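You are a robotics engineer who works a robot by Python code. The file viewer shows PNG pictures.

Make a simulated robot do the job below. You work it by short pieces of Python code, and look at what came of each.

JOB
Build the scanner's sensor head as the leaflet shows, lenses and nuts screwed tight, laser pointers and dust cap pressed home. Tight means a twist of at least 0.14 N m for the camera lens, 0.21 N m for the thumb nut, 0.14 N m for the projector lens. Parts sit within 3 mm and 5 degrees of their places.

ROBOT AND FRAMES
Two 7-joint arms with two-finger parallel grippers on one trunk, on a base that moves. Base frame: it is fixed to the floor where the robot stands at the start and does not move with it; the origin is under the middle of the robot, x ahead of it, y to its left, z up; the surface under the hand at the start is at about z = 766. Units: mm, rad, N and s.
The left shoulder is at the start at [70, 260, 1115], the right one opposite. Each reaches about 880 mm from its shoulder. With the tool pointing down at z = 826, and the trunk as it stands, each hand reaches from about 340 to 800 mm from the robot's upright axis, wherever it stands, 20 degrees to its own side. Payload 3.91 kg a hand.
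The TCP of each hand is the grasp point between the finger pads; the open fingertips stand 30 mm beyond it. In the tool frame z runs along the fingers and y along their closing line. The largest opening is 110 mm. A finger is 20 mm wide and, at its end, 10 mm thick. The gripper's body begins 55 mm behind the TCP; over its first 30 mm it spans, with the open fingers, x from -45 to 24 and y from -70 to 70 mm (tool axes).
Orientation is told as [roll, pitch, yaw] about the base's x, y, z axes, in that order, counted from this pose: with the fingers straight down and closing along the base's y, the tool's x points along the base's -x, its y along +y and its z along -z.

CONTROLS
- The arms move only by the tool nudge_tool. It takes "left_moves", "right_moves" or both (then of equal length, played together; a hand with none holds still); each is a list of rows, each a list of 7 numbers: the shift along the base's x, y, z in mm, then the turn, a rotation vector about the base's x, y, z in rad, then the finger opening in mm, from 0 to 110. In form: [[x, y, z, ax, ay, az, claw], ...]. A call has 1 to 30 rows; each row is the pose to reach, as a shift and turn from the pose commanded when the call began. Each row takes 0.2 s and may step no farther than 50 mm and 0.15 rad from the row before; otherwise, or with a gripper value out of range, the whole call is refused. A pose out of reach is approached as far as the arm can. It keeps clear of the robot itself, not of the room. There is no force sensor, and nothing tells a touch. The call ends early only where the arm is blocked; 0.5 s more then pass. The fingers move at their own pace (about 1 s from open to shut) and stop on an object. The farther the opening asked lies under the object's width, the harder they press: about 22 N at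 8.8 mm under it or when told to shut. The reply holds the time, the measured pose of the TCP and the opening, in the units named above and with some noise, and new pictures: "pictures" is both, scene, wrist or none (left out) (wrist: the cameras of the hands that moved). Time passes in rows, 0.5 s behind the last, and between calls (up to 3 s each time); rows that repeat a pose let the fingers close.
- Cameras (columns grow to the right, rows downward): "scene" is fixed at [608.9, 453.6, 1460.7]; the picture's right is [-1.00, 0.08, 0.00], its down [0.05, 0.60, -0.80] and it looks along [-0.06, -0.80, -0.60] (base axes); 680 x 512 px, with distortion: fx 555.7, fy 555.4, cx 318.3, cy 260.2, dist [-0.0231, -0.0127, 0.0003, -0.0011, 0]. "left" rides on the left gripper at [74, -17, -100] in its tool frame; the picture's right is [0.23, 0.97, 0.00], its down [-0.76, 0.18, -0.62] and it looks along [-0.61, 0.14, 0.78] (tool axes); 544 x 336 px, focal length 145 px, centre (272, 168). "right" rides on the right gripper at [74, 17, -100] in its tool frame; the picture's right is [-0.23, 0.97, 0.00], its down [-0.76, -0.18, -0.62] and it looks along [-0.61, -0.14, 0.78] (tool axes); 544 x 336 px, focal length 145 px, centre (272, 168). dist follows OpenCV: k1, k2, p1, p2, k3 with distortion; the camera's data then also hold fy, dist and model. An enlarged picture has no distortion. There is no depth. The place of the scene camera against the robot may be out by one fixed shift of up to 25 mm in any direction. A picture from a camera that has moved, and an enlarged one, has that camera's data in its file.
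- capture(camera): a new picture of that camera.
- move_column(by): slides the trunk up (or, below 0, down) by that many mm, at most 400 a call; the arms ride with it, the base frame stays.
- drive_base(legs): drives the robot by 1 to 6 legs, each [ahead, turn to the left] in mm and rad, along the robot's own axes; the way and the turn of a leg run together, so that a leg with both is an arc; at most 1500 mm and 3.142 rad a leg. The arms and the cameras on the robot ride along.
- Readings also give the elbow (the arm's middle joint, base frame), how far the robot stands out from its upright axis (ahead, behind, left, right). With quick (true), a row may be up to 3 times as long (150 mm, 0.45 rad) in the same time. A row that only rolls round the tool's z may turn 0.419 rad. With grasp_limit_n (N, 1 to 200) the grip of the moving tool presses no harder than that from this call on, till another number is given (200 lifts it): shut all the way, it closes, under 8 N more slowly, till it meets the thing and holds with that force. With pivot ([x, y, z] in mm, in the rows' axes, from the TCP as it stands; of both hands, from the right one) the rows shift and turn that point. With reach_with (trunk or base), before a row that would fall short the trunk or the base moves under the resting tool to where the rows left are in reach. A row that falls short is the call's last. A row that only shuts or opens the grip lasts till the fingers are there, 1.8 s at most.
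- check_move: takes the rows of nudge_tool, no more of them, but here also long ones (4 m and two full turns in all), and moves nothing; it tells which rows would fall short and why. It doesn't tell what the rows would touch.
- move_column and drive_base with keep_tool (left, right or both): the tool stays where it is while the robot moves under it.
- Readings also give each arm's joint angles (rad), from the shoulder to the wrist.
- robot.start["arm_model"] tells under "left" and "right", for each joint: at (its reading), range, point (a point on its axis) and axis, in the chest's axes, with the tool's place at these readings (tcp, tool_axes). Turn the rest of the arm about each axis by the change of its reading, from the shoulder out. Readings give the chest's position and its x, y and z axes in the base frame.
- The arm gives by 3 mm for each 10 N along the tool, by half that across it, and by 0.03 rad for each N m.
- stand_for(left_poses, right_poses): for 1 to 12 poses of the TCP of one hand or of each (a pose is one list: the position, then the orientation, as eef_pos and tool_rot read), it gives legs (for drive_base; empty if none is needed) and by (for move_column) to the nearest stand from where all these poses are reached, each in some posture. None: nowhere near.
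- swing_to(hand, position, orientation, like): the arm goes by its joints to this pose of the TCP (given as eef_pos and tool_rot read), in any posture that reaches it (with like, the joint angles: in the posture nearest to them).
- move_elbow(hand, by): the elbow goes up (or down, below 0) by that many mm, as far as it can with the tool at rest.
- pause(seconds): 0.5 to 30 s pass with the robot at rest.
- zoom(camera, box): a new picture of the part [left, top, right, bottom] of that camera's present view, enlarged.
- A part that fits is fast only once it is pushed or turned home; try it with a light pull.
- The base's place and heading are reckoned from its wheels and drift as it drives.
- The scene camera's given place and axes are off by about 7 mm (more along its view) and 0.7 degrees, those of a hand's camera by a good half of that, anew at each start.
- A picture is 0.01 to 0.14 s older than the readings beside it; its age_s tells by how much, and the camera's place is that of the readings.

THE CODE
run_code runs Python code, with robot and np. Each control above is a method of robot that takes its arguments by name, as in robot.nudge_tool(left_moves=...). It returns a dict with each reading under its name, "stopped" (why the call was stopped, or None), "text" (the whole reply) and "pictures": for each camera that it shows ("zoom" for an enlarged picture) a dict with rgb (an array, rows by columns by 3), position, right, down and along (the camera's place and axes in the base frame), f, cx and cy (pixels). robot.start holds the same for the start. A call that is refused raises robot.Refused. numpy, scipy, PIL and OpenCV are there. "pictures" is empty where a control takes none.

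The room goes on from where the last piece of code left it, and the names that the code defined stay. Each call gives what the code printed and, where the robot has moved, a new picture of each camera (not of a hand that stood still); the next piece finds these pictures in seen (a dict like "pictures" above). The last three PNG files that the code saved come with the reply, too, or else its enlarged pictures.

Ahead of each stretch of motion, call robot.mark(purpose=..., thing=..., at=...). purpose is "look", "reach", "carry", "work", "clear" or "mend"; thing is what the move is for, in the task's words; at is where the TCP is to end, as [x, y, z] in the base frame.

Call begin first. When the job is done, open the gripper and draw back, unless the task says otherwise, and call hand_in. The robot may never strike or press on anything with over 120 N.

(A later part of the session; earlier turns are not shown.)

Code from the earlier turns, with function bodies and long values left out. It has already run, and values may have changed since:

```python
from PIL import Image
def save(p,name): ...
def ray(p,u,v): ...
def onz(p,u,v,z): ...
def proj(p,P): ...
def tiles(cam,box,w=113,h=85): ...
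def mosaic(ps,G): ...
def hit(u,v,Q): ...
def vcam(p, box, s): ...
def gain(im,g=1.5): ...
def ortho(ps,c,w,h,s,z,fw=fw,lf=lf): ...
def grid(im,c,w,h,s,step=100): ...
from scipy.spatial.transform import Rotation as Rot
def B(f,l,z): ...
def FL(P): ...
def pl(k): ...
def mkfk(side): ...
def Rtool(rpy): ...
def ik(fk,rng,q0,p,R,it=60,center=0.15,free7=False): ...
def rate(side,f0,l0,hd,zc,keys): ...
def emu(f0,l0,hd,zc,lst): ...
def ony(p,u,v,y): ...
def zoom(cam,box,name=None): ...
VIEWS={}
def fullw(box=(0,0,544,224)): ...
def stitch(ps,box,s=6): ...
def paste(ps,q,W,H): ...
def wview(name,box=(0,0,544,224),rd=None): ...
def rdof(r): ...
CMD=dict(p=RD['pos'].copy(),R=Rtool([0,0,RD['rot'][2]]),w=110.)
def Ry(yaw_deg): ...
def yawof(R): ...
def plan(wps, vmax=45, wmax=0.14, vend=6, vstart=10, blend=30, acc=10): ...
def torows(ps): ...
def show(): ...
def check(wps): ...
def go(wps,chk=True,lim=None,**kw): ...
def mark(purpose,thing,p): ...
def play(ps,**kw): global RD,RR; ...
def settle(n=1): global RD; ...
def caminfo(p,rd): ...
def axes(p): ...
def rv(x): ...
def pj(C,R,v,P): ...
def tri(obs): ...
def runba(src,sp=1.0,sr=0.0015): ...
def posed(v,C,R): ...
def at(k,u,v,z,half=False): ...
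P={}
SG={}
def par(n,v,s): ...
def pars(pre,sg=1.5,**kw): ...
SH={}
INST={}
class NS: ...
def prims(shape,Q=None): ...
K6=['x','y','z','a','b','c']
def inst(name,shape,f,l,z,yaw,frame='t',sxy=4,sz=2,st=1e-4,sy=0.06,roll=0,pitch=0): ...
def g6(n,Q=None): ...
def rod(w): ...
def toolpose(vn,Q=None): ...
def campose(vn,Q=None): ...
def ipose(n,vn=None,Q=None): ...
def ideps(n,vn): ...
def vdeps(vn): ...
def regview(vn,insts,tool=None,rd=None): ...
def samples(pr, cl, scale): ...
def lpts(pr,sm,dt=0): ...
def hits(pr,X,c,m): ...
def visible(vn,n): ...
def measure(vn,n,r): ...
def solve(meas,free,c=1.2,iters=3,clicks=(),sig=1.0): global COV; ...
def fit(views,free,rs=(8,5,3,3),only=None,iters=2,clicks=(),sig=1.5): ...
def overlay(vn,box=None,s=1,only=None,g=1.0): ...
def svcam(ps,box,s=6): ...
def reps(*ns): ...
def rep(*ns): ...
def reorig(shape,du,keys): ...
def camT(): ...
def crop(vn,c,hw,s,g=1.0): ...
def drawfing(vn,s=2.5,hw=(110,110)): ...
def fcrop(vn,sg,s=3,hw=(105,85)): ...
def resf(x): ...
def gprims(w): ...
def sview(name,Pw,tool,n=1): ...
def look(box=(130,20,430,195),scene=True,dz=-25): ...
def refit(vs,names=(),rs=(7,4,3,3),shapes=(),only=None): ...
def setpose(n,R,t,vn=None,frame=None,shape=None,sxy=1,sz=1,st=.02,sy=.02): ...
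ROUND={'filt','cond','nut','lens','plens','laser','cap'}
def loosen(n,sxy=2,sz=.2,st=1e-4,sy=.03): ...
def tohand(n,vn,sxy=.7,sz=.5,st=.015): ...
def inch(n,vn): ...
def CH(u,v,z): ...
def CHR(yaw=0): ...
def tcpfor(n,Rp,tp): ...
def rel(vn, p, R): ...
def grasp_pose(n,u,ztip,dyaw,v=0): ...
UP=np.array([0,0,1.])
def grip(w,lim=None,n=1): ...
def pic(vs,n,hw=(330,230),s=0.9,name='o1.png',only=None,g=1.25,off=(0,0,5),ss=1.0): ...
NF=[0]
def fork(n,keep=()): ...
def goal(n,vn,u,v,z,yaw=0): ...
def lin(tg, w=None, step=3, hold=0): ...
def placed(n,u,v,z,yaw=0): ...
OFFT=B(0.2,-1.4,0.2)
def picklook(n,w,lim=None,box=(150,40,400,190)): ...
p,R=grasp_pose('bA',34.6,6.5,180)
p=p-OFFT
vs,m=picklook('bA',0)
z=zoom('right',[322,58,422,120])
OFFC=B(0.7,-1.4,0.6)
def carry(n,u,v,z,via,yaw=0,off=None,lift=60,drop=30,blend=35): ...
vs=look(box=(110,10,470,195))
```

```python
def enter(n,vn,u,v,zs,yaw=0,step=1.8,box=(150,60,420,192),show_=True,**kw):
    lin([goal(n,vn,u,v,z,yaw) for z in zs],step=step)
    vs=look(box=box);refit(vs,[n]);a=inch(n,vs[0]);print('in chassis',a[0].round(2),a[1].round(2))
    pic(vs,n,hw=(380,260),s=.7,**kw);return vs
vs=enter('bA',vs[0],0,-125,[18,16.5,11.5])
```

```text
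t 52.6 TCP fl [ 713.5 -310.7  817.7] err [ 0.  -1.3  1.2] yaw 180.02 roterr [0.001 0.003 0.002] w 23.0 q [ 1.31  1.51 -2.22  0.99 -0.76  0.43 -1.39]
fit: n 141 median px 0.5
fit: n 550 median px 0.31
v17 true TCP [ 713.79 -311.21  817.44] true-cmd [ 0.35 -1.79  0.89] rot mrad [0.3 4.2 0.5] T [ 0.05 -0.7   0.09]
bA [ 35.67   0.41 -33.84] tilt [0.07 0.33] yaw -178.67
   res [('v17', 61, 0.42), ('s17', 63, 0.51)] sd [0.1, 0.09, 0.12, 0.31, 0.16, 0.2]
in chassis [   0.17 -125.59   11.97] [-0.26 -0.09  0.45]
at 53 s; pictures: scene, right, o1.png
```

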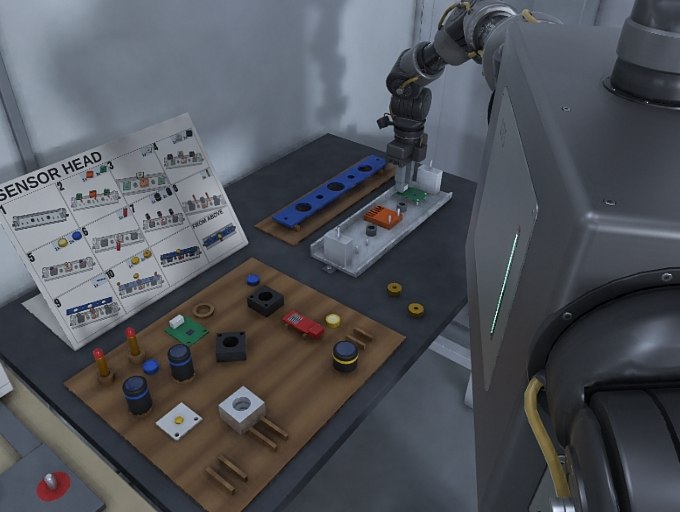

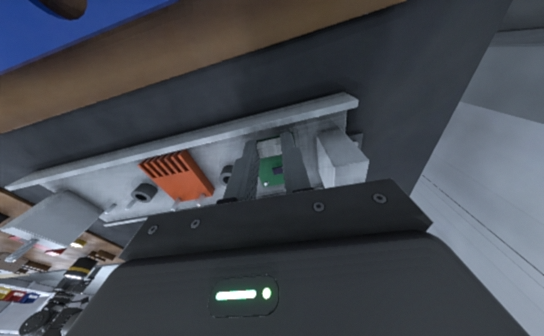

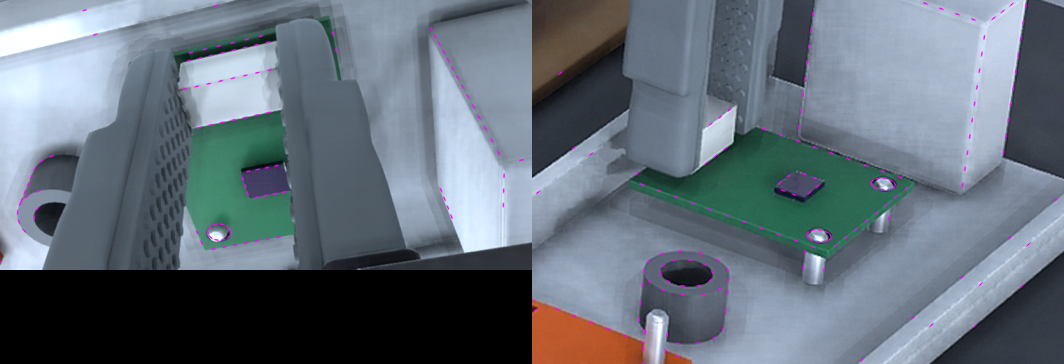

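```python
def seat(n,vn,u,v,z,yaw=0,over=0.6,step=3.5):
    p,R=goal(n,vn,u,v,z-over,yaw);c=CMD['p'];p[:2]=(p[:2]+c[:2])/2
    R=rod(Rot.from_matrix(R@CMD['R'].T).as_rotvec()/2)@CMD['R']
    mark('work',NAME[n],p);lin([(p+UP*2,R,step),(p,R,2)])
NAME=dict(sink='heat sink',bA='camera board',bB='camera board',led='LED board',h1='lens holder',h2='lens holder',hous='projector housing',f1='blue filter',f2='blue filter',cond='yellow condenser',slide='red pattern slide',le1='camera lens',le2='camera lens',pl='projector lens',la1='laser pointer',la2='laser pointer',plate='blue front plate',n1='thumb nut',n2='thumb nut',cap='dust cap')
seat('bA',vs[0],0,-125,0)
vs=look(box=(150,60,420,192));refit(vs,['bA']);a=inch('bA',vs[0]);print(a)
assert a[0][2]<1.0 and abs(a[1][1])<1.5
mark('clear','camera board',CMD['p']+UP*60)
grip(36);placed('bA',0,-125,0)
p,R=grasp_pose('bB',34.6,6.0,180);p=p-B(0.8,-1,0.5)
mark('reach','camera board',p)
go([(CMD['p']+UP*60,CMD['R'],36),(B(725,-150,890),Ry(180),38),(B(745,20,900),Ry(180),40),(B(770,280,880),R,42),(p+UP*45,R,42),(p,R,42)],blend=35)
vs,m=picklook('bB',0);pic(vs,m,hw=(380,260),s=.7,off=(10,0,5))
```

```text
t 53.9 TCP fl [ 712.3 -309.8  806.2] err [-1.  -0.5  2.3] yaw 179.56 roterr [-0.002  0.    -0.002] w 23.0 q [ 1.26  1.48 -2.23  0.97 -0.68  0.46 -1.34]
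fit: n 107 median px 0.6
fit: n 547 median px 0.39
v18 true TCP [ 713.7  -310.81  806.47] true-cmd [ 0.32 -1.47  2.55] rot mrad [-1.6  0.6 -2.9] T [ 0.18 -1.12  0.72]
bA [ 36.03   0.29 -34.24] tilt [0.1  0.14] yaw -178.72
   res [('v18', 56, 0.27), ('s18', 57, 0.44)] sd [0.11, 0.09, 0.12, 0.32, 0.17, 0.21]
(array([  -0.174864  , -124.79048036,    0.49739338]), array([-0.27212822, -0.05634797, -0.02167395]))
t 54.8 TCP fl [ 712.5 -309.4  805.1] err [-0.9 -0.1  1.2] yaw 179.56 roterr [-0.002  0.    -0.002] w 36.0 q [ 1.25  1.48 -2.23  0.98 -0.68  0.45 -1.33]
t 59.8 TCP fl [776.4 340.3 802.1] err [-1.2 -0.6  1.5] yaw 181.11 roterr [-0.005 -0.    -0.002] w 42.1 q [ 1.35  0.44 -1.85  1.13 -1.16 -0.03 -0.37]
t 60.8 TCP fl [777.1 340.  802.1] err [-0.5 -0.9  1.5] yaw 181.11 roterr [-0.005  0.002 -0.002] w 23.0 q [ 1.35  0.43 -1.85  1.12 -1.16 -0.03 -0.37]
fit: n 53 median px 0.6
fit: n 323 median px 0.34
v19 true TCP [777.57 340.34 800.96] true-cmd [-0.05 -0.57  0.36] rot mrad [-4.3  1.8 -2.1] T [ 0.68  0.04 -0.58]
bB [743.42 339.8  767.93] tilt [-0.04 -0.14] yaw 1.49
   res [('v19', 55, 0.6), ('s19', 74, 0.19)] sd [0.08, 0.08, 0.08, 0.18, 0.13, 0.19]
bB [ 34.09  -0.27 -33.09] tilt [-0.2   0.25] yaw -179.64
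at 61 s; pictures: scene, right, o1.png
```

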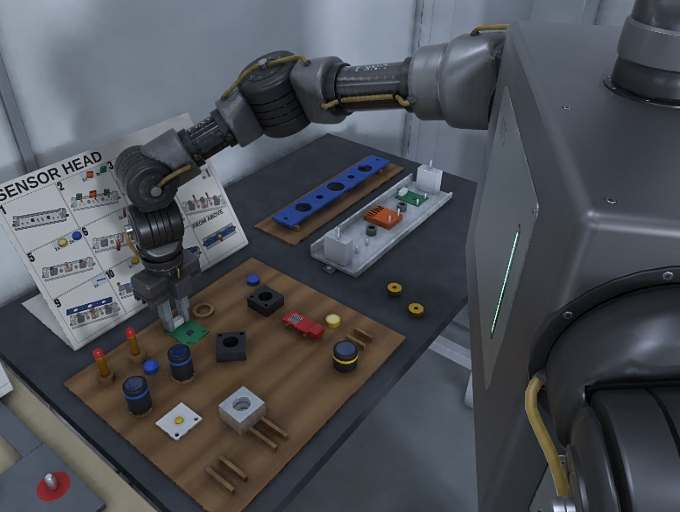

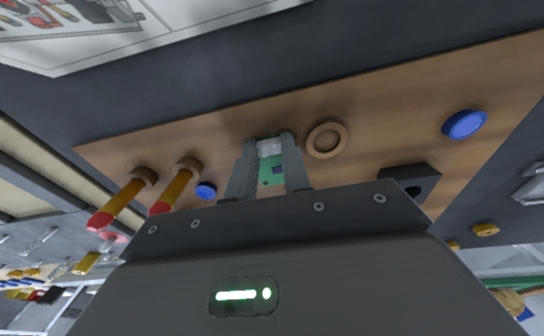

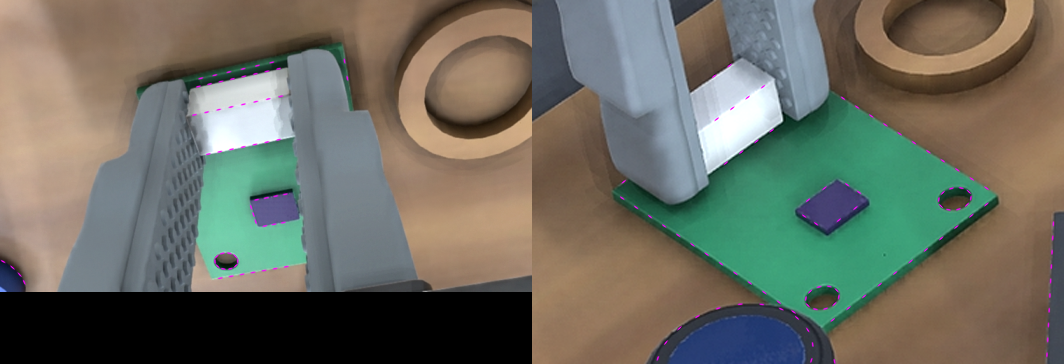

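```python
mark('carry','camera board',tcpfor('bB',CHR(),CH(0,125,0))[0])
carry('bB',0,125,19.5,[(750,150,900,181),(715,-55,905,181)],off=B(0.5,-1.4,0.9),drop=35,blend=30)
vs=look(box=(110,10,470,195));refit(vs,['bB']);print(inch('bB',vs[0]));pic(vs,'bB',hw=(380,260),s=.7,off=(5,0,0))
```

```text
t 64.9 TCP fl [708.4 -60.5 824.1] err [ 0.3 -0.8  0.8] yaw 180.48 roterr [0.001 0.001 0.001] w 23.0 q [ 1.33  1.43 -1.91  1.71 -1.   -0.11 -0.82]
fit: n 309 median px 0.61
fit: n 738 median px 0.38
v20 true TCP [708.8  -60.16 823.61] true-cmd [ 0.7  -0.55  0.29] rot mrad [-0.1  1.2  0.1] T [0.47 0.11 0.17]
bB [ 34.    -0.2  -33.14] tilt [-0.36  0.62] yaw -179.61
   res [('v20', 61, 0.31), ('s20', 54, 0.27)] sd [0.09, 0.09, 0.09, 0.3, 0.16, 0.19]
(array([  0.26583794, 125.76747061,  18.88065436]), array([ 0.14976324, -0.30529428,  0.0327095 ]))
at 65 s; pictures: scene, right, o1.png
```

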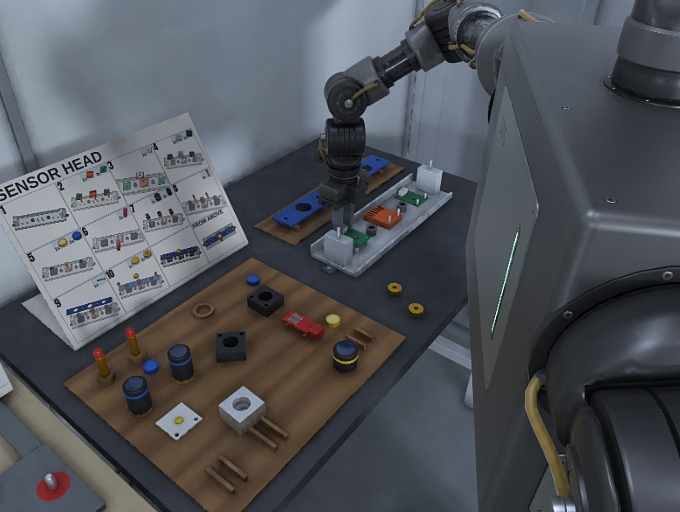

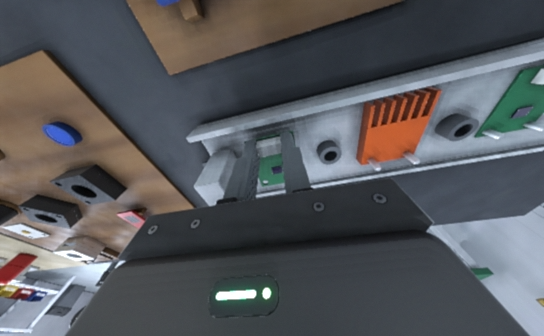

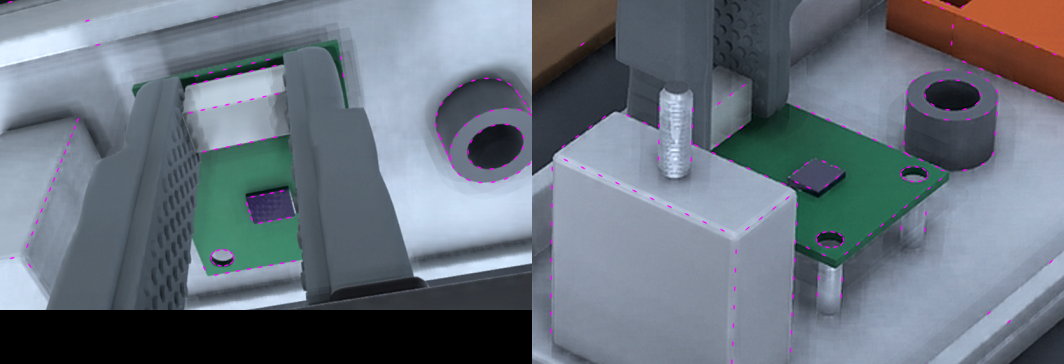

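```python
def insert(n,vs,u,v,zs,zseat,yaw=0,tol=1.0,**kw):
    mark('work',NAME[n],goal(n,vs[0],u,v,zseat,yaw)[0])
    vs=enter(n,vs[0],u,v,zs,yaw,**kw);a=inch(n,vs[0])
    assert a[0][2]<zs[-1]+tol and np.abs(a[1][:2]).max()<1.3,'not entered'
    seat(n,vs[0],u,v,zseat,yaw)
    vs=look(box=(150,60,420,192));refit(vs,[n]);a=inch(n,vs[0]);print('seated',a[0].round(2),a[1].round(2));pic(vs,n,hw=(380,260),s=.7,**kw)
    assert a[0][2]<zseat+tol and np.abs(a[1][:2]).max()<1.5,'not seated'
    return vs
vs=insert('bB',vs,0,125,[18,16.5,11.5],0.3)
mark('clear','camera board',CMD['p']+UP*60)
grip(36);placed('bB',0,125,0.3)
p,R=grasp_pose('led',-2,3.5,180);p=p-B(0.6,-0.8,0.5)
mark('reach','LED board',p)
go([(CMD['p']+UP*95,CMD['R'],36),(B(690,60,905),Ry(180),50),(B(615,400,890),R,66),(p+UP*50,R,66),(p,R,66)],blend=30)
vs=look(box=(110,10,470,195));fork('led',keep=vs);loosen('led',sxy=.5,sz=.1);refit(vs,['led']);pic(vs,'led',hw=(380,260),s=.8,name='o2.png')
```

```text
t 66.7 TCP fl [707.8 -61.6 816.5] err [-0.2 -1.3  0.7] yaw 180.48 roterr [ 0.    -0.002  0.002] w 23.0 q [ 1.34  1.41 -1.96  1.69 -0.96 -0.1  -0.82]
fit: n 211 median px 0.54
fit: n 638 median px 0.34
v21 true TCP [708.42 -61.08 816.38] true-cmd [ 0.41 -0.76  0.62] rot mrad [ 0.  -1.2 -0.3] T [ 0.6  -0.05 -0.05]
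bB [ 34.13  -0.22 -33.29] tilt [-0.31  0.45] yaw -179.57
   res [('v21', 61, 0.34), ('s21', 54, 0.28)] sd [0.1, 0.09, 0.11, 0.3, 0.16, 0.18]
in chassis [ -0.34 124.83  11.6 ] [-0.04  0.02  0.02]
t 67.7 TCP fl [707.2 -60.6 806.9] err [-1.  -0.4  3. ] yaw 180.36 roterr [-0.     0.001 -0.   ] w 23.0 q [ 1.31  1.39 -1.97  1.66 -0.93 -0.1  -0.82]
fit: n 185 median px 0.53
fit: n 594 median px 0.37
v22 true TCP [708.57 -61.26 805.4 ] true-cmd [ 0.39 -1.01  1.52] rot mrad [ 1.   1.4 -1.4] T [ 0.49 -0.38 -0.58]
bB [ 33.99  -0.15 -33.12] tilt [-0.23  0.61] yaw -179.54
   res [('v22', 56, 0.42), ('s22', 46, 0.33)] sd [0.11, 0.1, 0.12, 0.34, 0.17, 0.21]
seated [ -0.15 124.67   0.87] [-0.05  0.01 -0.03]
t 68.5 TCP fl [707.5 -62.5 805.8] err [-0.7 -2.2  1.9] yaw 180.36 roterr [-0.     0.001 -0.   ] w 36.1 q [ 1.31  1.4  -1.97  1.66 -0.93 -0.1  -0.82]
t 73.4 TCP fl [606.9 474.9 798. ] err [-0.4 -0.  -0.2] yaw 180.59 roterr [ 0.    -0.005  0.001] w 65.7 q [ 1.39  0.1  -1.98  1.39 -1.12 -0.11  0.23]
fit: n 84 median px 1.87
fit: n 269 median px 0.51
v23 true TCP [606.77 475.22 797.99] true-cmd [-0.6   0.28 -0.22] rot mrad [-1.1 -3.1  1.5] T [ 0.09 -0.23  0.07]
led [609.81 474.19 767.99] tilt [0. 0.] yaw 0.51
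   res [('v23', 76, 0.68), ('s23', 53, 0.2)] sd [0.07, 0.06, 0.07, 0.0, 0.0, 0.13]
at 73 s; pictures: scene, right, o1.png, o2.png
```

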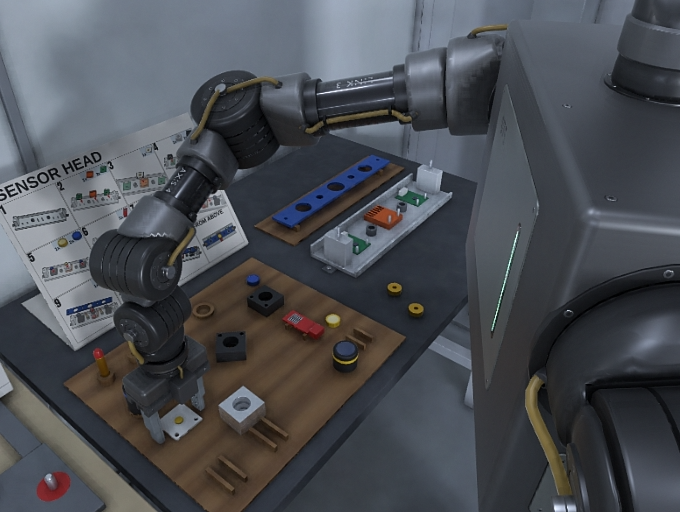

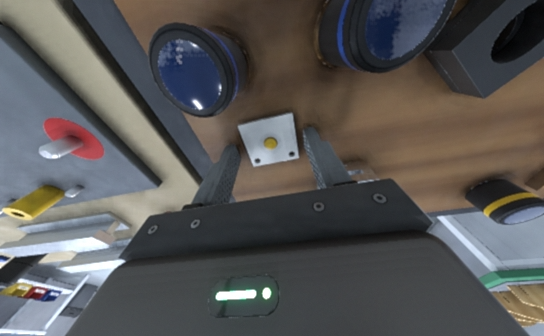

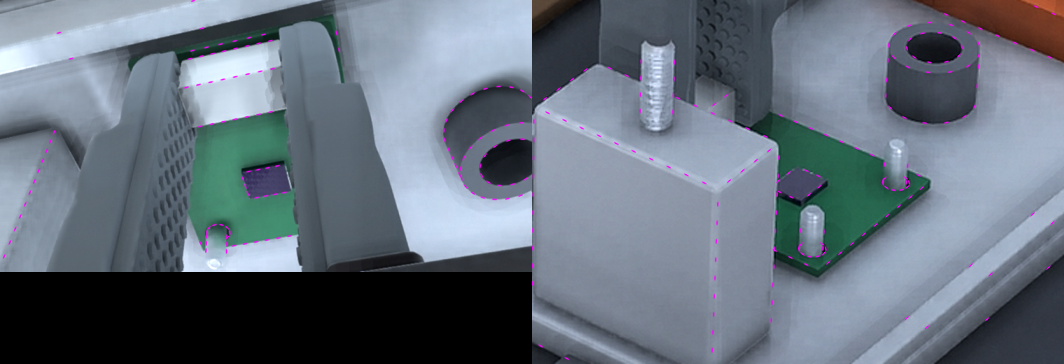

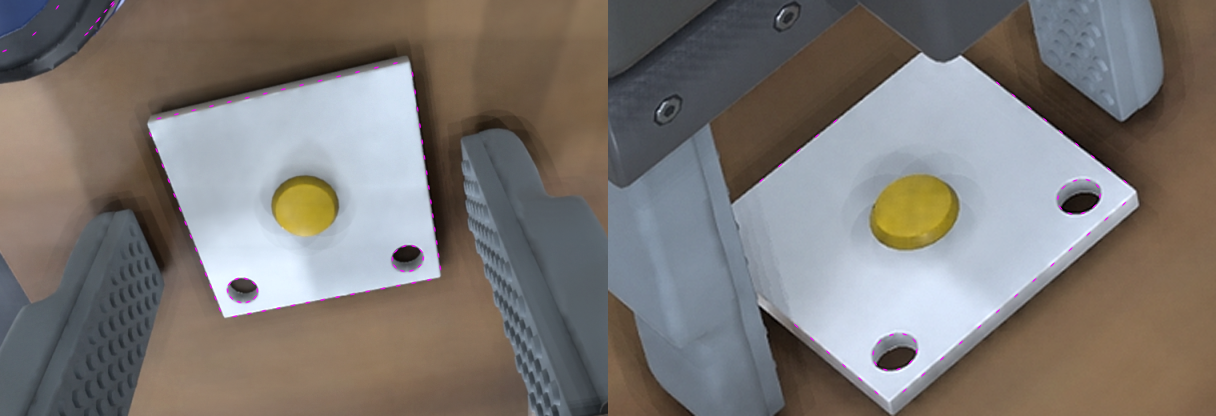

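```python
p,R=rel(vs[0],*grasp_pose('led',-3,0.3,180))
lin([(p,CMD['R'])],w=60,step=1.5)
vs,m=picklook('led',20,box=(110,10,470,195));pic(vs,m,hw=(380,260),s=.8)
```

```text
t 74.6 TCP fl [608.7 474.2 797.4] err [1.3 0.4 1.7] yaw 180.59 roterr [-0.002 -0.005  0.001] w 60.0 q [ 1.38  0.11 -1.98  1.39 -1.11 -0.11  0.22]
t 75.2 TCP fl [609.  474.2 797.4] err [1.6 0.4 1.7] yaw 180.59 roterr [-0.002 -0.005  0.001] w 49.2 q [ 1.39  0.11 -1.99  1.39 -1.11 -0.11  0.22]
fit: n 111 median px 1.12
fit: n 270 median px 0.37
v24 true TCP [608.96 473.06 796.62] true-cmd [ 1.55 -0.83  0.91] rot mrad [-2.5 -4.3  2.2] T [-0.37 -0.52 -0.43]
led [610.09 473.29 768.1 ] tilt [0.07 0.04] yaw 0.8
   res [('v24', 58, 0.22), ('s24', 42, 0.4)] sd [0.06, 0.08, 0.1, 0.18, 0.16, 0.13]
led [ -1.01  -0.29 -28.52] tilt [-0.22 -0.28] yaw -179.86
at 75 s; pictures: scene, right, o1.png
```

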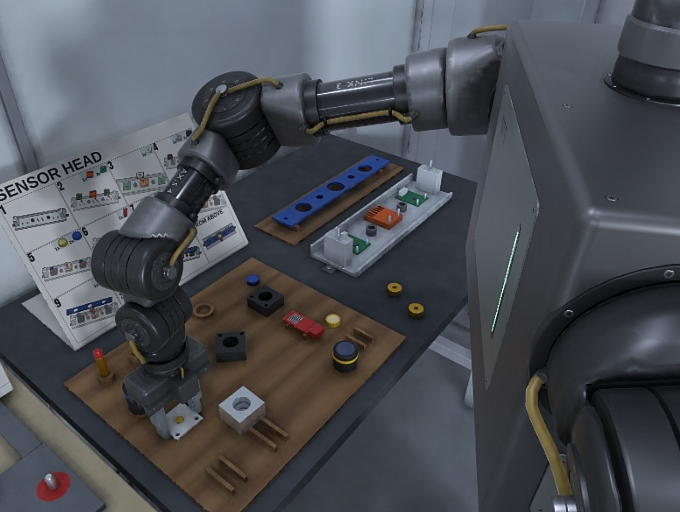

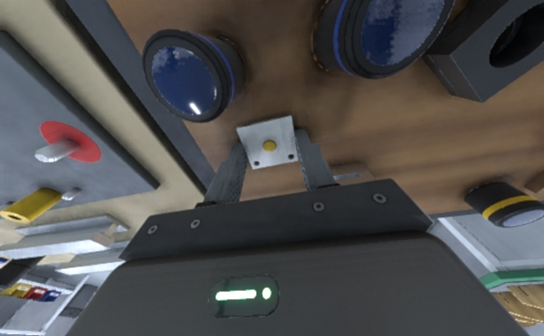

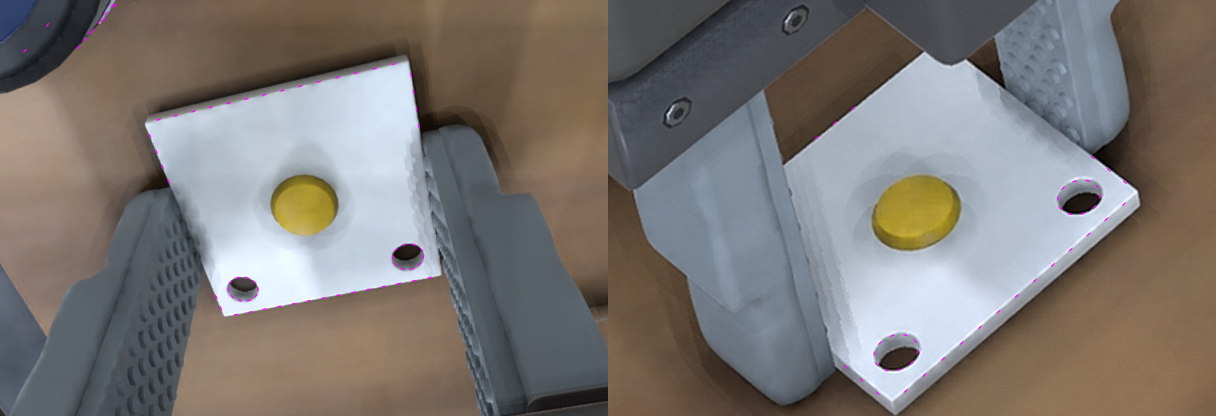

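```python
mark('carry','LED board',tcpfor('led',CHR(),CH(0,0,14))[0])
carry('led',0,0,35.5,[(615,300,885,180),(645,20,903,180),(672,-140,895,180)],off=B(0.7,-1.4,0.8),lift=75,drop=25)
vs=look(box=(110,10,470,195));refit(vs,['led']);print(inch('led',vs[0]));pic(vs,'led',hw=(380,260),s=.7,off=(-5,0,0))
```

```text
t 80.4 TCP fl [ 673.6 -185.7  835.3] err [-0.7 -0.8  0.3] yaw 180.65 roterr [ 0.002 -0.002  0.   ] w 49.2 q [ 1.58  1.68 -2.17  1.6  -0.98 -0.02 -1.16]
fit: n 517 median px 0.78
fit: n 1018 median px 0.51
v25 true TCP [ 674.92 -186.3   835.57] true-cmd [ 0.68 -1.4   0.56] rot mrad [ 2.1 -1.4  1.1] T [ 0.62 -0.41  0.44]
led [ -1.02  -0.34 -28.46] tilt [-0.18 -0.1 ] yaw -179.96
   res [('v25', 61, 0.4), ('s25', 37, 0.32)] sd [0.09, 0.06, 0.13, 0.28, 0.27, 0.16]
(array([ 0.04010972,  0.10667076, 35.32478098]), array([ 0.08553276, -0.26624042, -0.03163183]))
at 80 s; pictures: scene, right, o1.png
```

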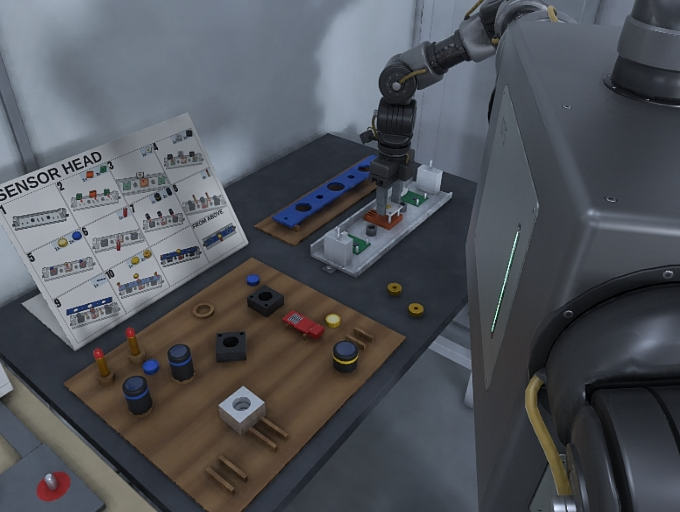

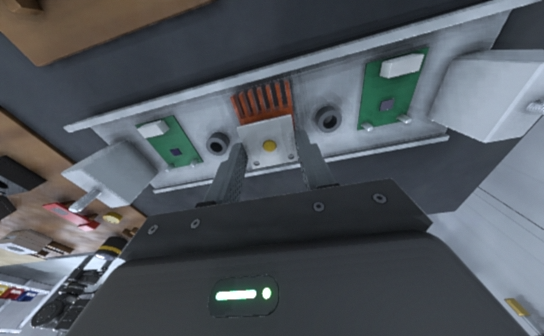

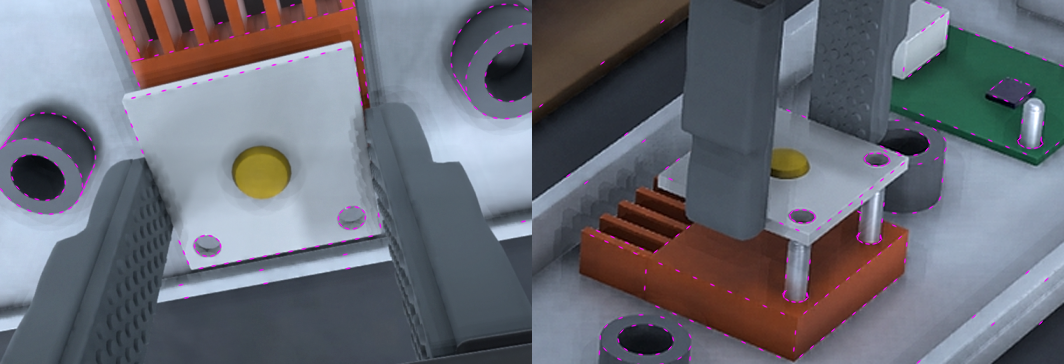

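```python
vs=insert('led',vs,0,0,[33,27.5],14.2)
mark('clear','LED board',CMD['p']+UP*60)
grip(62);placed('led',0,0,14.2)
p,R=grasp_pose('hous',-2,12,0);p=p-B(0.6,-0.6,0.5)
mark('reach','projector housing',p)
go([(CMD['p']+UP*55,CMD['R'],62),(B(655,-80,900),Ry(180),64),(B(625,40,903),Ry(180),66),(B(555,350,885),R,68),(p+UP*45,R,68),(p,R,68)],blend=30)
vs,m=picklook('hous',20,box=(110,10,470,195));pic(vs,m,hw=(380,300),s=.8,name='o2.png',off=(-5,0,18))
```

```text
t 81.9 TCP fl [ 674.3 -186.4  828.4] err [-0.  -1.4  1.2] yaw 180.71 roterr [-0.002  0.002  0.   ] w 49.2 q [ 1.56  1.66 -2.19  1.58 -0.94 -0.01 -1.15]
fit: n 398 median px 0.67
fit: n 882 median px 0.39
v26 true TCP [ 674.89 -186.54  828.29] true-cmd [ 0.56 -1.58  1.1 ] rot mrad [-1.9  2.6  1.2] T [ 0.26 -0.4   0.13]
led [ -1.09  -0.29 -28.39] tilt [-0.12  0.01] yaw -179.88
   res [('v26', 59, 0.28), ('s26', 36, 0.19)] sd [0.09, 0.06, 0.14, 0.28, 0.28, 0.15]
in chassis [-0.17 -0.34 28.1 ] [-0.29  0.12  0.08]
t 83.2 TCP fl [ 675.3 -187.1  814.3] err [ 0.9 -2.2  1.6] yaw 180.71 roterr [-0.002  0.002  0.001] w 49.2 q [ 1.53  1.63 -2.23  1.56 -0.87  0.   -1.14]
fit: n 396 median px 0.65
fit: n 846 median px 0.44
v27 true TCP [ 675.29 -186.53  814.76] true-cmd [ 0.91 -1.67  2.09] rot mrad [-3.2  1.5  2. ] T [ 0.17 -0.31  0.67]
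led [ -1.26  -0.31 -28.39] tilt [-0.19 -0.33] yaw -179.83
   res [('v27', 50, 0.43), ('s27', 30, 0.68)] sd [0.1, 0.06, 0.16, 0.38, 0.35, 0.17]
seated [ 0.45 -0.28 14.58] [-0.16  0.34  0.13]
t 84.7 TCP fl [ 673.1 -186.4  813.9] err [-1.3 -1.6  1.2] yaw 180.71 roterr [-0.002  0.002  0.001] w 62.4 q [ 1.53  1.63 -2.23  1.56 -0.87  0.   -1.14]
t 89.5 TCP fl [542.  405.1 808.3] err [-1.8 -0.9  1.6] yaw 177.9 roterr [0.001 0.003 0.004] w 68.0 q [ 1.39  0.22 -2.01  1.81 -1.14 -0.28  0.54]
t 90.5 TCP fl [542.2 405.  808.1] err [-1.6 -1.   1.4] yaw 177.9 roterr [0.001 0.003 0.004] w 50.1 q [ 1.39  0.22 -2.01  1.81 -1.14 -0.28  0.54]
fit: n 13 median px 0.25
fit: n 178 median px 0.32
v28 true TCP [543.49 405.44 807.53] true-cmd [-0.36 -0.6   0.79] rot mrad [0.4 3.8 4.7] T [ 0.67 -0.13 -0.45]
hous [542.36 405.73 768.11] tilt [ 0.01 -0.03] yaw 177.68
   res [('v28', 100, 0.31), ('s28', 65, 0.32)] sd [0.1, 0.1, 0.11, 0.15, 0.11, 0.12]
hous [  0.99  -0.25 -39.42] tilt [0.01 0.25] yaw -0.24
at 91 s; pictures: scene, right, o1.png, o2.png
```

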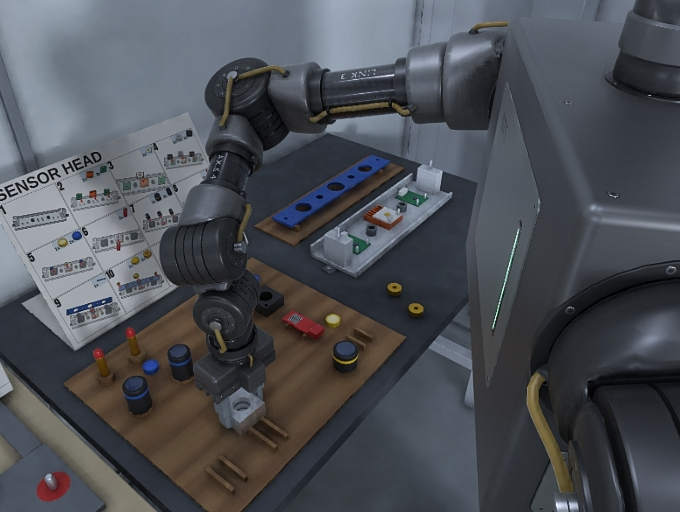

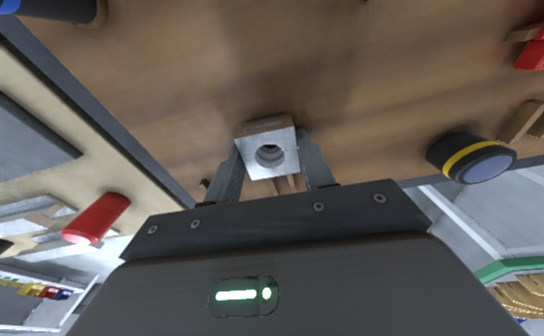

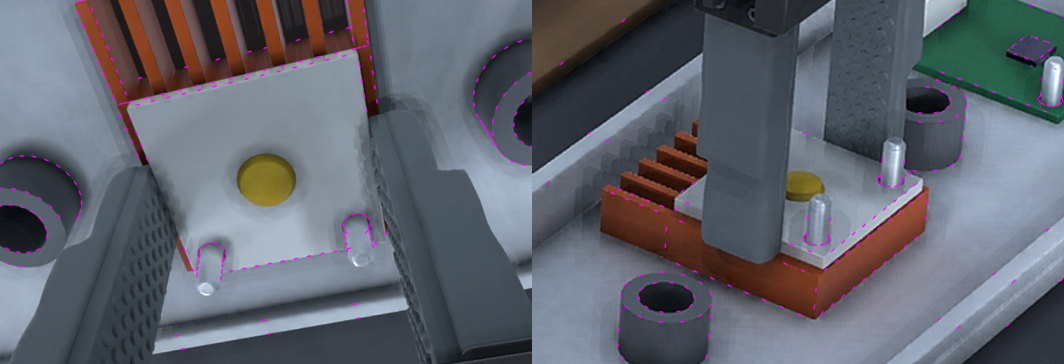

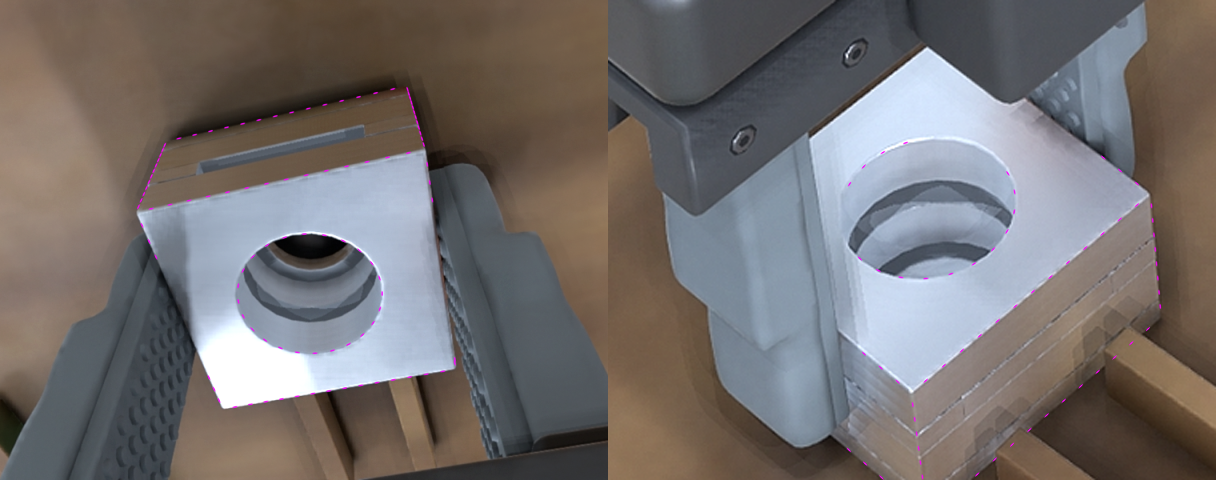

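```python
def carry(n,u,v,z,via,yaw=0,off=None,lift=60,drop=30,blend=35,liftyaw=0,**kw):
    p,R=tcpfor(n,CHR(yaw),CH(u,v,z));p=p-(OFFC if off is None else off);w=CMD['w']
    mark('carry',NAME[n],p)
    go([(CMD['p']+UP*lift,rod([0,0,np.deg2rad(liftyaw)])@CMD['R'],w)]+[(B(*q[:3]),Ry(q[3]),w) for q in via]+[(p+UP*drop,R,w),(p,R,w)],blend=blend,vmax=48,wmax=.146,**kw)
carry('hous',0,0,35.5,[(600,200,905,110),(640,20,915,55),(672,-150,900,8)],off=B(0.7,-1.4,0.8),lift=60,drop=25)
vs=look(box=(110,10,470,195));refit(vs,['hous']);print(inch('hous',vs[0]));pic(vs,'hous',hw=(380,300),s=.8,off=(-10,0,8))
```

```text
t 96.7 TCP fl [ 673.8 -186.1  846.9] err [-0.5 -1.6  1. ] yaw 1.37 roterr [0.    0.003 0.006] w 50.1 q [ 1.62  1.7  -2.15  1.61 -1.04 -0.03  1.96]
fit: n 535 median px 0.73
fit: n 1068 median px 0.49
v29 true TCP [ 674.65 -186.    847.08] true-cmd [ 0.43 -1.53  1.18] rot mrad [1.3 3.1 3.3] T [-0.2   0.62  0.68]
hous [  1.01  -0.17 -39.57] tilt [0.09 0.29] yaw -0.2
   res [('v29', 111, 0.25), ('s29', 55, 0.33)] sd [0.08, 0.1, 0.1, 0.2, 0.12, 0.13]
(array([-0.36716517,  0.00347057, 35.73001364]), array([0.15345055, 0.21585308, 0.23394324]))
at 97 s; pictures: scene, right, o1.png
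```

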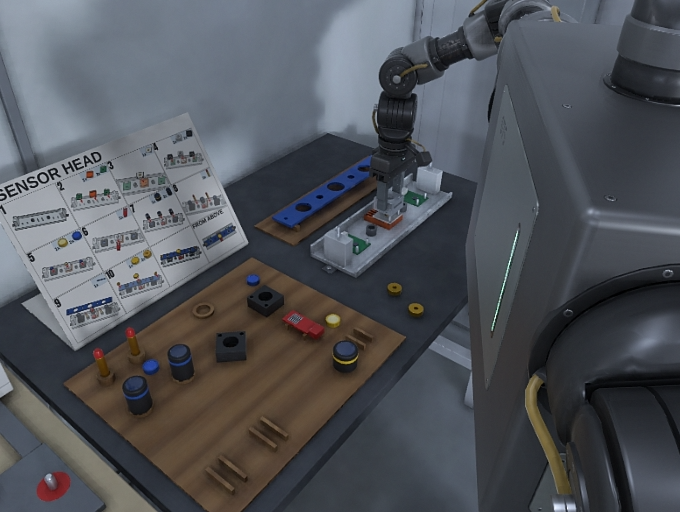

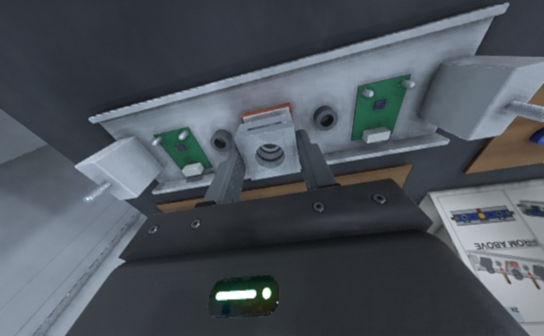

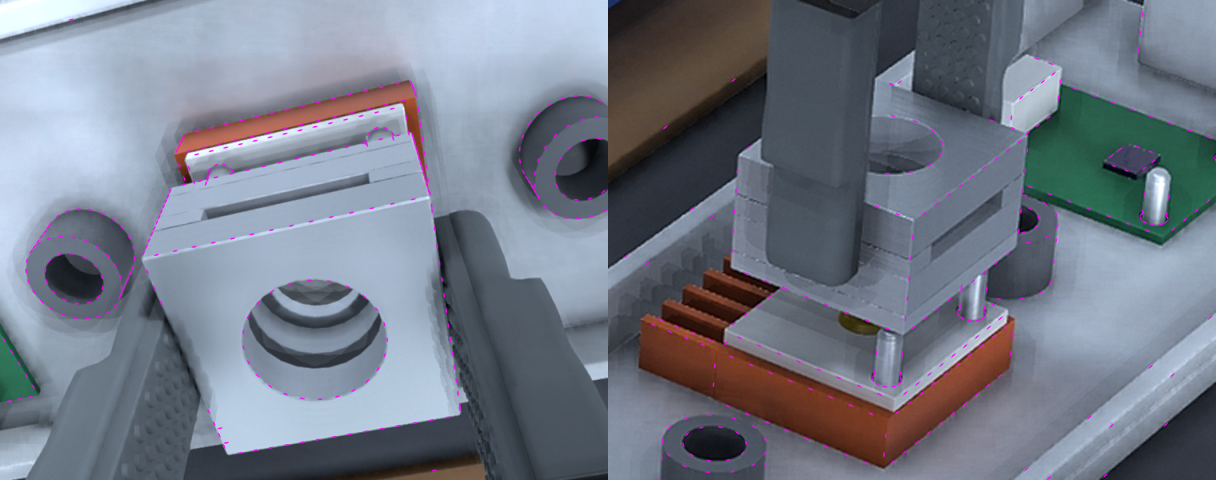

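```python
vs=insert('hous',vs,0,0,[34,32.5,27.5],17.8,off=(-10,0,10))
HV=vs
mark('clear','projector housing',CMD['p']+UP*60)
grip(62);placed('hous',0,0,17.9)
p,R=grasp_pose('h2',-2,9,0);p=p-B(0.3,-0.7,0.6)
mark('reach','lens holder',p)
go([(CMD['p']+UP*50,CMD['R'],62),(B(665,-80,900),Ry(25),64),(B(660,40,903),Ry(60),66),(B(657,290,880),R,66),(p+UP*45,R,66),(p,R,66)],blend=30,vmax=48,wmax=.146)
vs,m=picklook('h2',20,box=(110,10,470,195));pic(vs,m,hw=(380,300),s=.7,name='o2.png',off=(-5,0,15),g=1.8)
```

```text
t 98.2 TCP fl [ 673.4 -185.1  839. ] err [-1.1 -0.7  1.3] yaw 0.8 roterr [-0.006  0.001 -0.   ] w 50.1 q [ 1.61  1.69 -2.18  1.61 -1.   -0.04  1.98]
fit: n 455 median px 0.66
fit: n 1012 median px 0.53
v30 true TCP [ 674.58 -184.98  839.51] true-cmd [ 0.14 -0.62  1.84] rot mrad [-4.5  0.7 -1.2] T [-0.26 -0.01  0.39]
hous [  1.01  -0.21 -39.64] tilt [0.03 0.34] yaw -0.25
   res [('v30', 112, 0.26), ('s30', 53, 0.56)] sd [0.08, 0.1, 0.11, 0.21, 0.12, 0.14]
in chassis [-0.19  0.64 28.09] [-0.38 -0.08 -0.31]
t 99.4 TCP fl [ 674.7 -184.9  830.6] err [ 0.1 -0.1  3.8] yaw 0.86 roterr [-0.002 -0.003 -0.002] w 50.1 q [ 1.54  1.66 -2.17  1.59 -0.93 -0.01  1.99]
fit: n 424 median px 0.83
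fit: n 956 median px 0.54
v31 true TCP [ 674.63 -185.99  830.18] true-cmd [ 0.06 -1.17  3.41] rot mrad [-0.8 -3.  -3.8] T [-0.85 -0.22 -0.25]
hous [  0.96  -0.21 -39.57] tilt [-0.02  0.43] yaw -0.22
   res [('v31', 112, 0.31), ('s31', 53, 0.61)] sd [0.09, 0.1, 0.11, 0.21, 0.13, 0.14]
seated [-0.08 -0.09 18.84] [-0.04 -0.17 -0.28]
Traceback (most recent call last):
  File "code47", line 2, in <module>
    vs=insert('hous',vs,0,0,[34,32.5,27.5],17.8,off=(-10,0,10))
  File "code42", line 8, in insert
    assert a[0][2]<zseat+tol and np.abs(a[1][:2]).max()<1.5,'not seated'
           ^^^^^^^^^^^^^^^^^^^^^^^^^^^^^^^^^^^^^^^^^^^^^^^^
AssertionError: not seated
at 99 s; pictures: scene, right, o1.png
```

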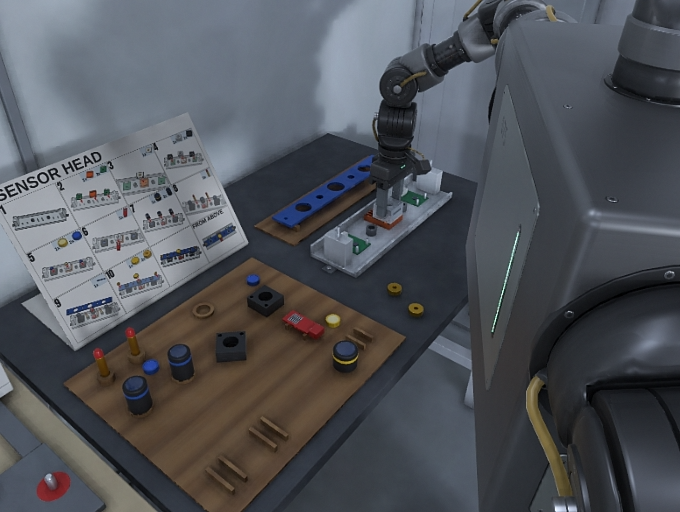

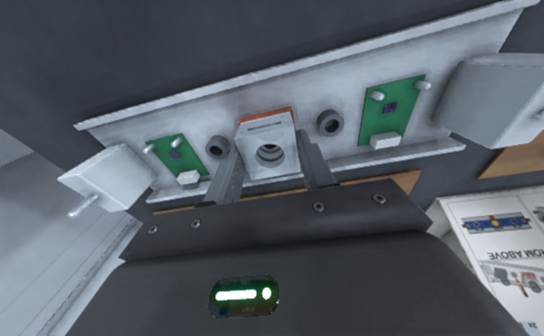

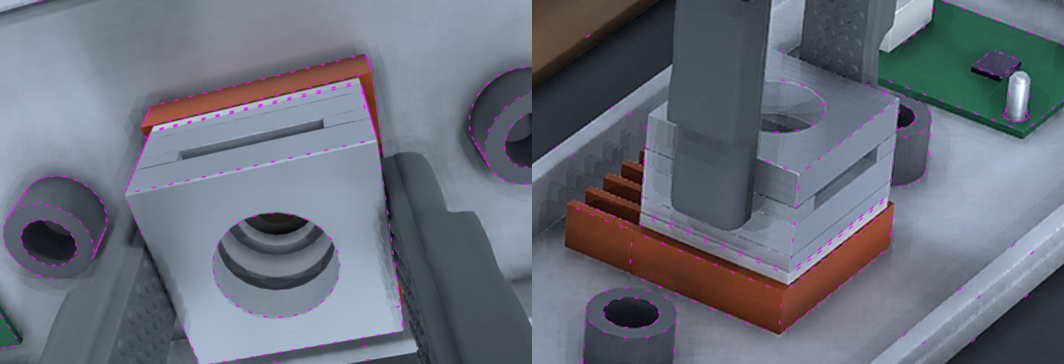

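```python
for n in('sink','bA','bB','led'):
    for k,s in zip(K6,[.4,.4,.8,.003,.003,.01]): SG[n+':'+k]=s
VB=['v25','s25','v26','s26','v27','s27','v29','s29','v30','s30','v31','s31']
fit(VB,lambda k:k[0]=='T' or k.split(':')[0] in('sink','bA','bB','led'),rs=(5,3,3),only=['ch','sink','bA','bB','led','plate','ptray'])
rep('sink','bA','bB','led')
vs=['v31','s31'];refit(vs,['hous']);print(inch('hous','v31'))
print('LED top',P['led:z']+P['led.h'],'sink top',P['sink:z']+P['sink.h'])
v=VIEWS['s31'];c=pj(*campose('s31'),v,CH(-24,15,22));Image.fromarray(crop('s31',c,(90,70),4,1.5)[0]).save('o1.png')
```

```text
fit: n 5049 median px 0.29
sink [-0.17 -0.32  0.08] tilt [0.02 0.08] yaw 0.12
bA [  -0.16 -124.65    0.16] tilt [-0.13 -0.27] yaw -0.09
bB [ -0.17 124.66   0.11] tilt [-0.01 -0.17] yaw -0.35
led [ 0.18 -0.19 14.75] tilt [0.03 0.04] yaw 0.02
fit: n 431 median px 0.3
fit: n 963 median px 0.32
v31 true TCP [ 674.68 -186.07  829.89] true-cmd [ 0.12 -1.26  3.12] rot mrad [-1.5 -2.9 -3.5] T [-0.87 -0.32 -0.54]
hous [  0.94  -0.2  -39.54] tilt [-0.02  0.43] yaw -0.21
   res [('v31', 112, 0.31), ('s31', 53, 0.52)] sd [0.08, 0.1, 0.11, 0.21, 0.13, 0.14]
(array([-0.04707582, -0.19600968, 18.58502472]), array([-0.075348  , -0.15542595, -0.24860121]))
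LED top 18.310751162665802 sink top 13.951207084945029
at 99 s; pictures: o1.png
```

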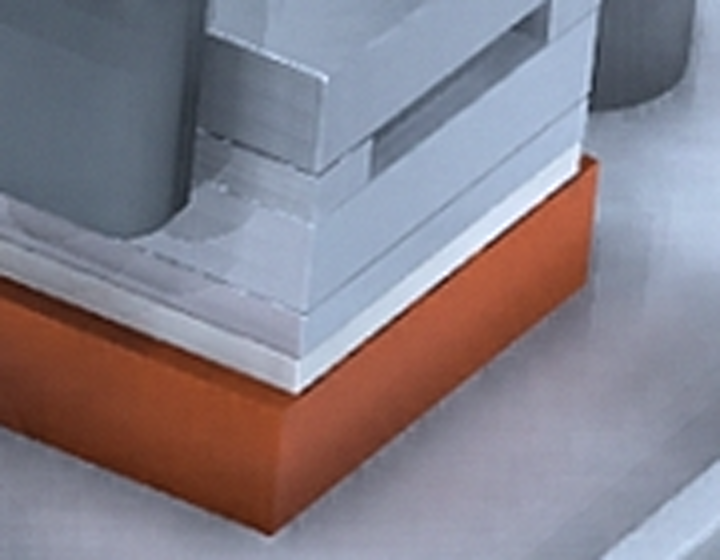

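```python
HV=vs
mark('clear','projector housing',CMD['p']+UP*60)
grip(62);placed('hous',0,-0.2,18.6)
p,R=grasp_pose('h2',-2,9,0);p=p-B(0.3,-0.7,0.6)
mark('reach','lens holder',p)
go([(CMD['p']+UP*50,CMD['R'],62),(B(665,-80,900),Ry(25),64),(B(660,40,903),Ry(60),66),(B(657,290,880),R,66),(p+UP*45,R,66),(p,R,66)],blend=30,vmax=48,wmax=.146)
vs,m=picklook('h2',20,box=(110,10,470,195));pic(vs,m,hw=(380,300),s=.7,name='o2.png',off=(-5,0,15),g=1.8)
```

```text
t 100.3 TCP fl [ 672.6 -186.1  828.2] err [-1.9 -1.3  1.4] yaw 0.86 roterr [-0.001 -0.002 -0.002] w 61.9 q [ 1.53  1.66 -2.17  1.59 -0.92 -0.01  1.99]
t 105.7 TCP fl [655.4 319.3 804.2] err [-1.4 -1.6  0.7] yaw 135.73 roterr [-0.001 -0.004 -0.001] w 65.7 q [ 1.38  0.54 -1.94  1.72 -1.13 -0.23  0.87]
t 106.7 TCP fl [655.6 319.2 804.4] err [-1.2 -1.7  0.9] yaw 135.73 roterr [-0.001 -0.004 -0.001] w 49.9 q [ 1.38  0.54 -1.94  1.72 -1.13 -0.23  0.87]
fit: n 146 median px 0.84
fit: n 405 median px 0.47
v32 true TCP [656.05 319.59 804.64] true-cmd [-0.72 -1.3   1.12] rot mrad [-1.7 -1.9 -2.8] T [0.47 0.24 0.33]
h2 [655.04 320.94 768.03] tilt [-0.13 -0.13] yaw 135.62
   res [('v32', 113, 0.64), ('s32', 96, 0.4)] sd [0.07, 0.07, 0.06, 0.14, 0.14, 0.12]
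h2 [  1.76  -0.25 -36.61] tilt [0.01 0.03] yaw -0.0
at 107 s; pictures: scene, right, o2.png
```

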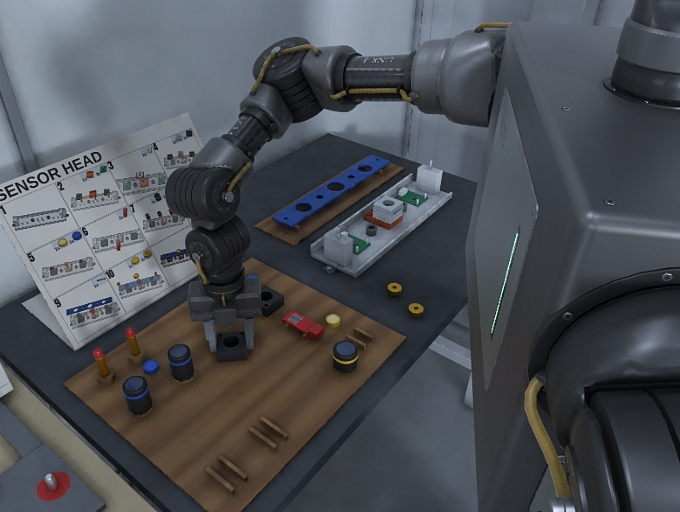

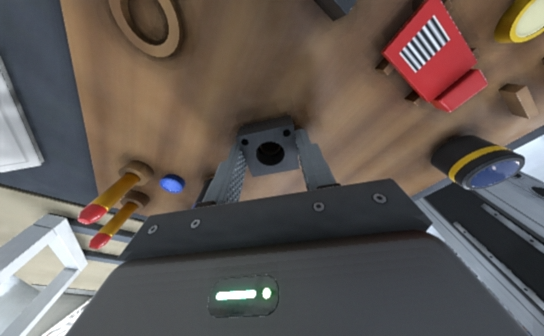

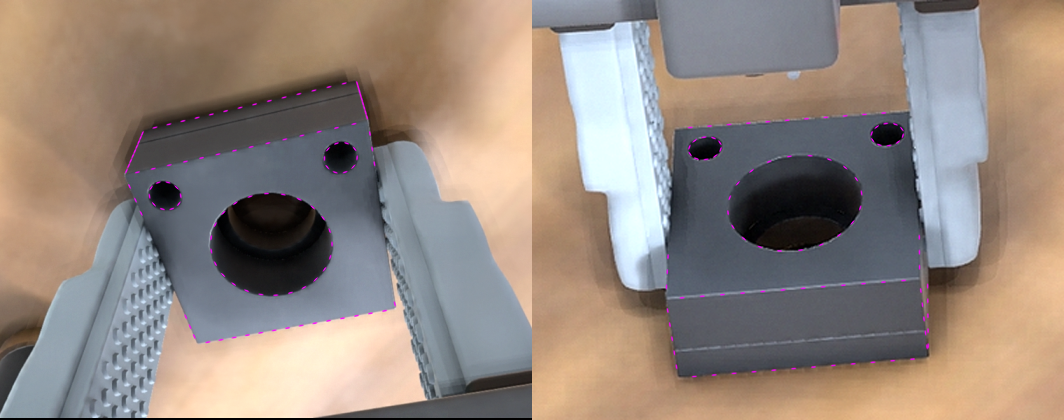

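```python
carry('h2',0,-125,19.5,[(660,150,900,100),(665,0,912,70),(676,-290,895,5)],off=B(0.3,-1.4,1.0),lift=55,drop=30)
vs=look(box=(110,10,470,195));refit(vs,['h2']);print(inch('h2',vs[0]));pic(vs,'h2',hw=(380,300),s=.7,off=(-10,0,8))
```

```text
t 112.2 TCP fl [ 676.  -311.3  827.4] err [ 0.3 -1.9  0.5] yaw 0.91 roterr [ 0.001 -0.     0.002] w 49.9 q [ 1.43  1.65 -2.2   1.16 -0.84  0.3   1.68]
fit: n 413 median px 0.51
fit: n 934 median px 0.45
v33 true TCP [ 676.11 -311.17  827.83] true-cmd [ 0.4  -1.72  0.95] rot mrad [2.4 0.9 0.4] T [-0.07  0.69  0.43]
h2 [  1.7   -0.27 -36.79] tilt [0.07 0.27] yaw 0.04
   res [('v33', 125, 0.43), ('s33', 66, 0.52)] sd [0.08, 0.09, 0.1, 0.23, 0.17, 0.13]
(array([   0.00650337, -125.24320351,   19.2624369 ]), array([0.1905196 , 0.28885368, 0.0684969 ]))
at 112 s; pictures: scene, right, o1.png
```

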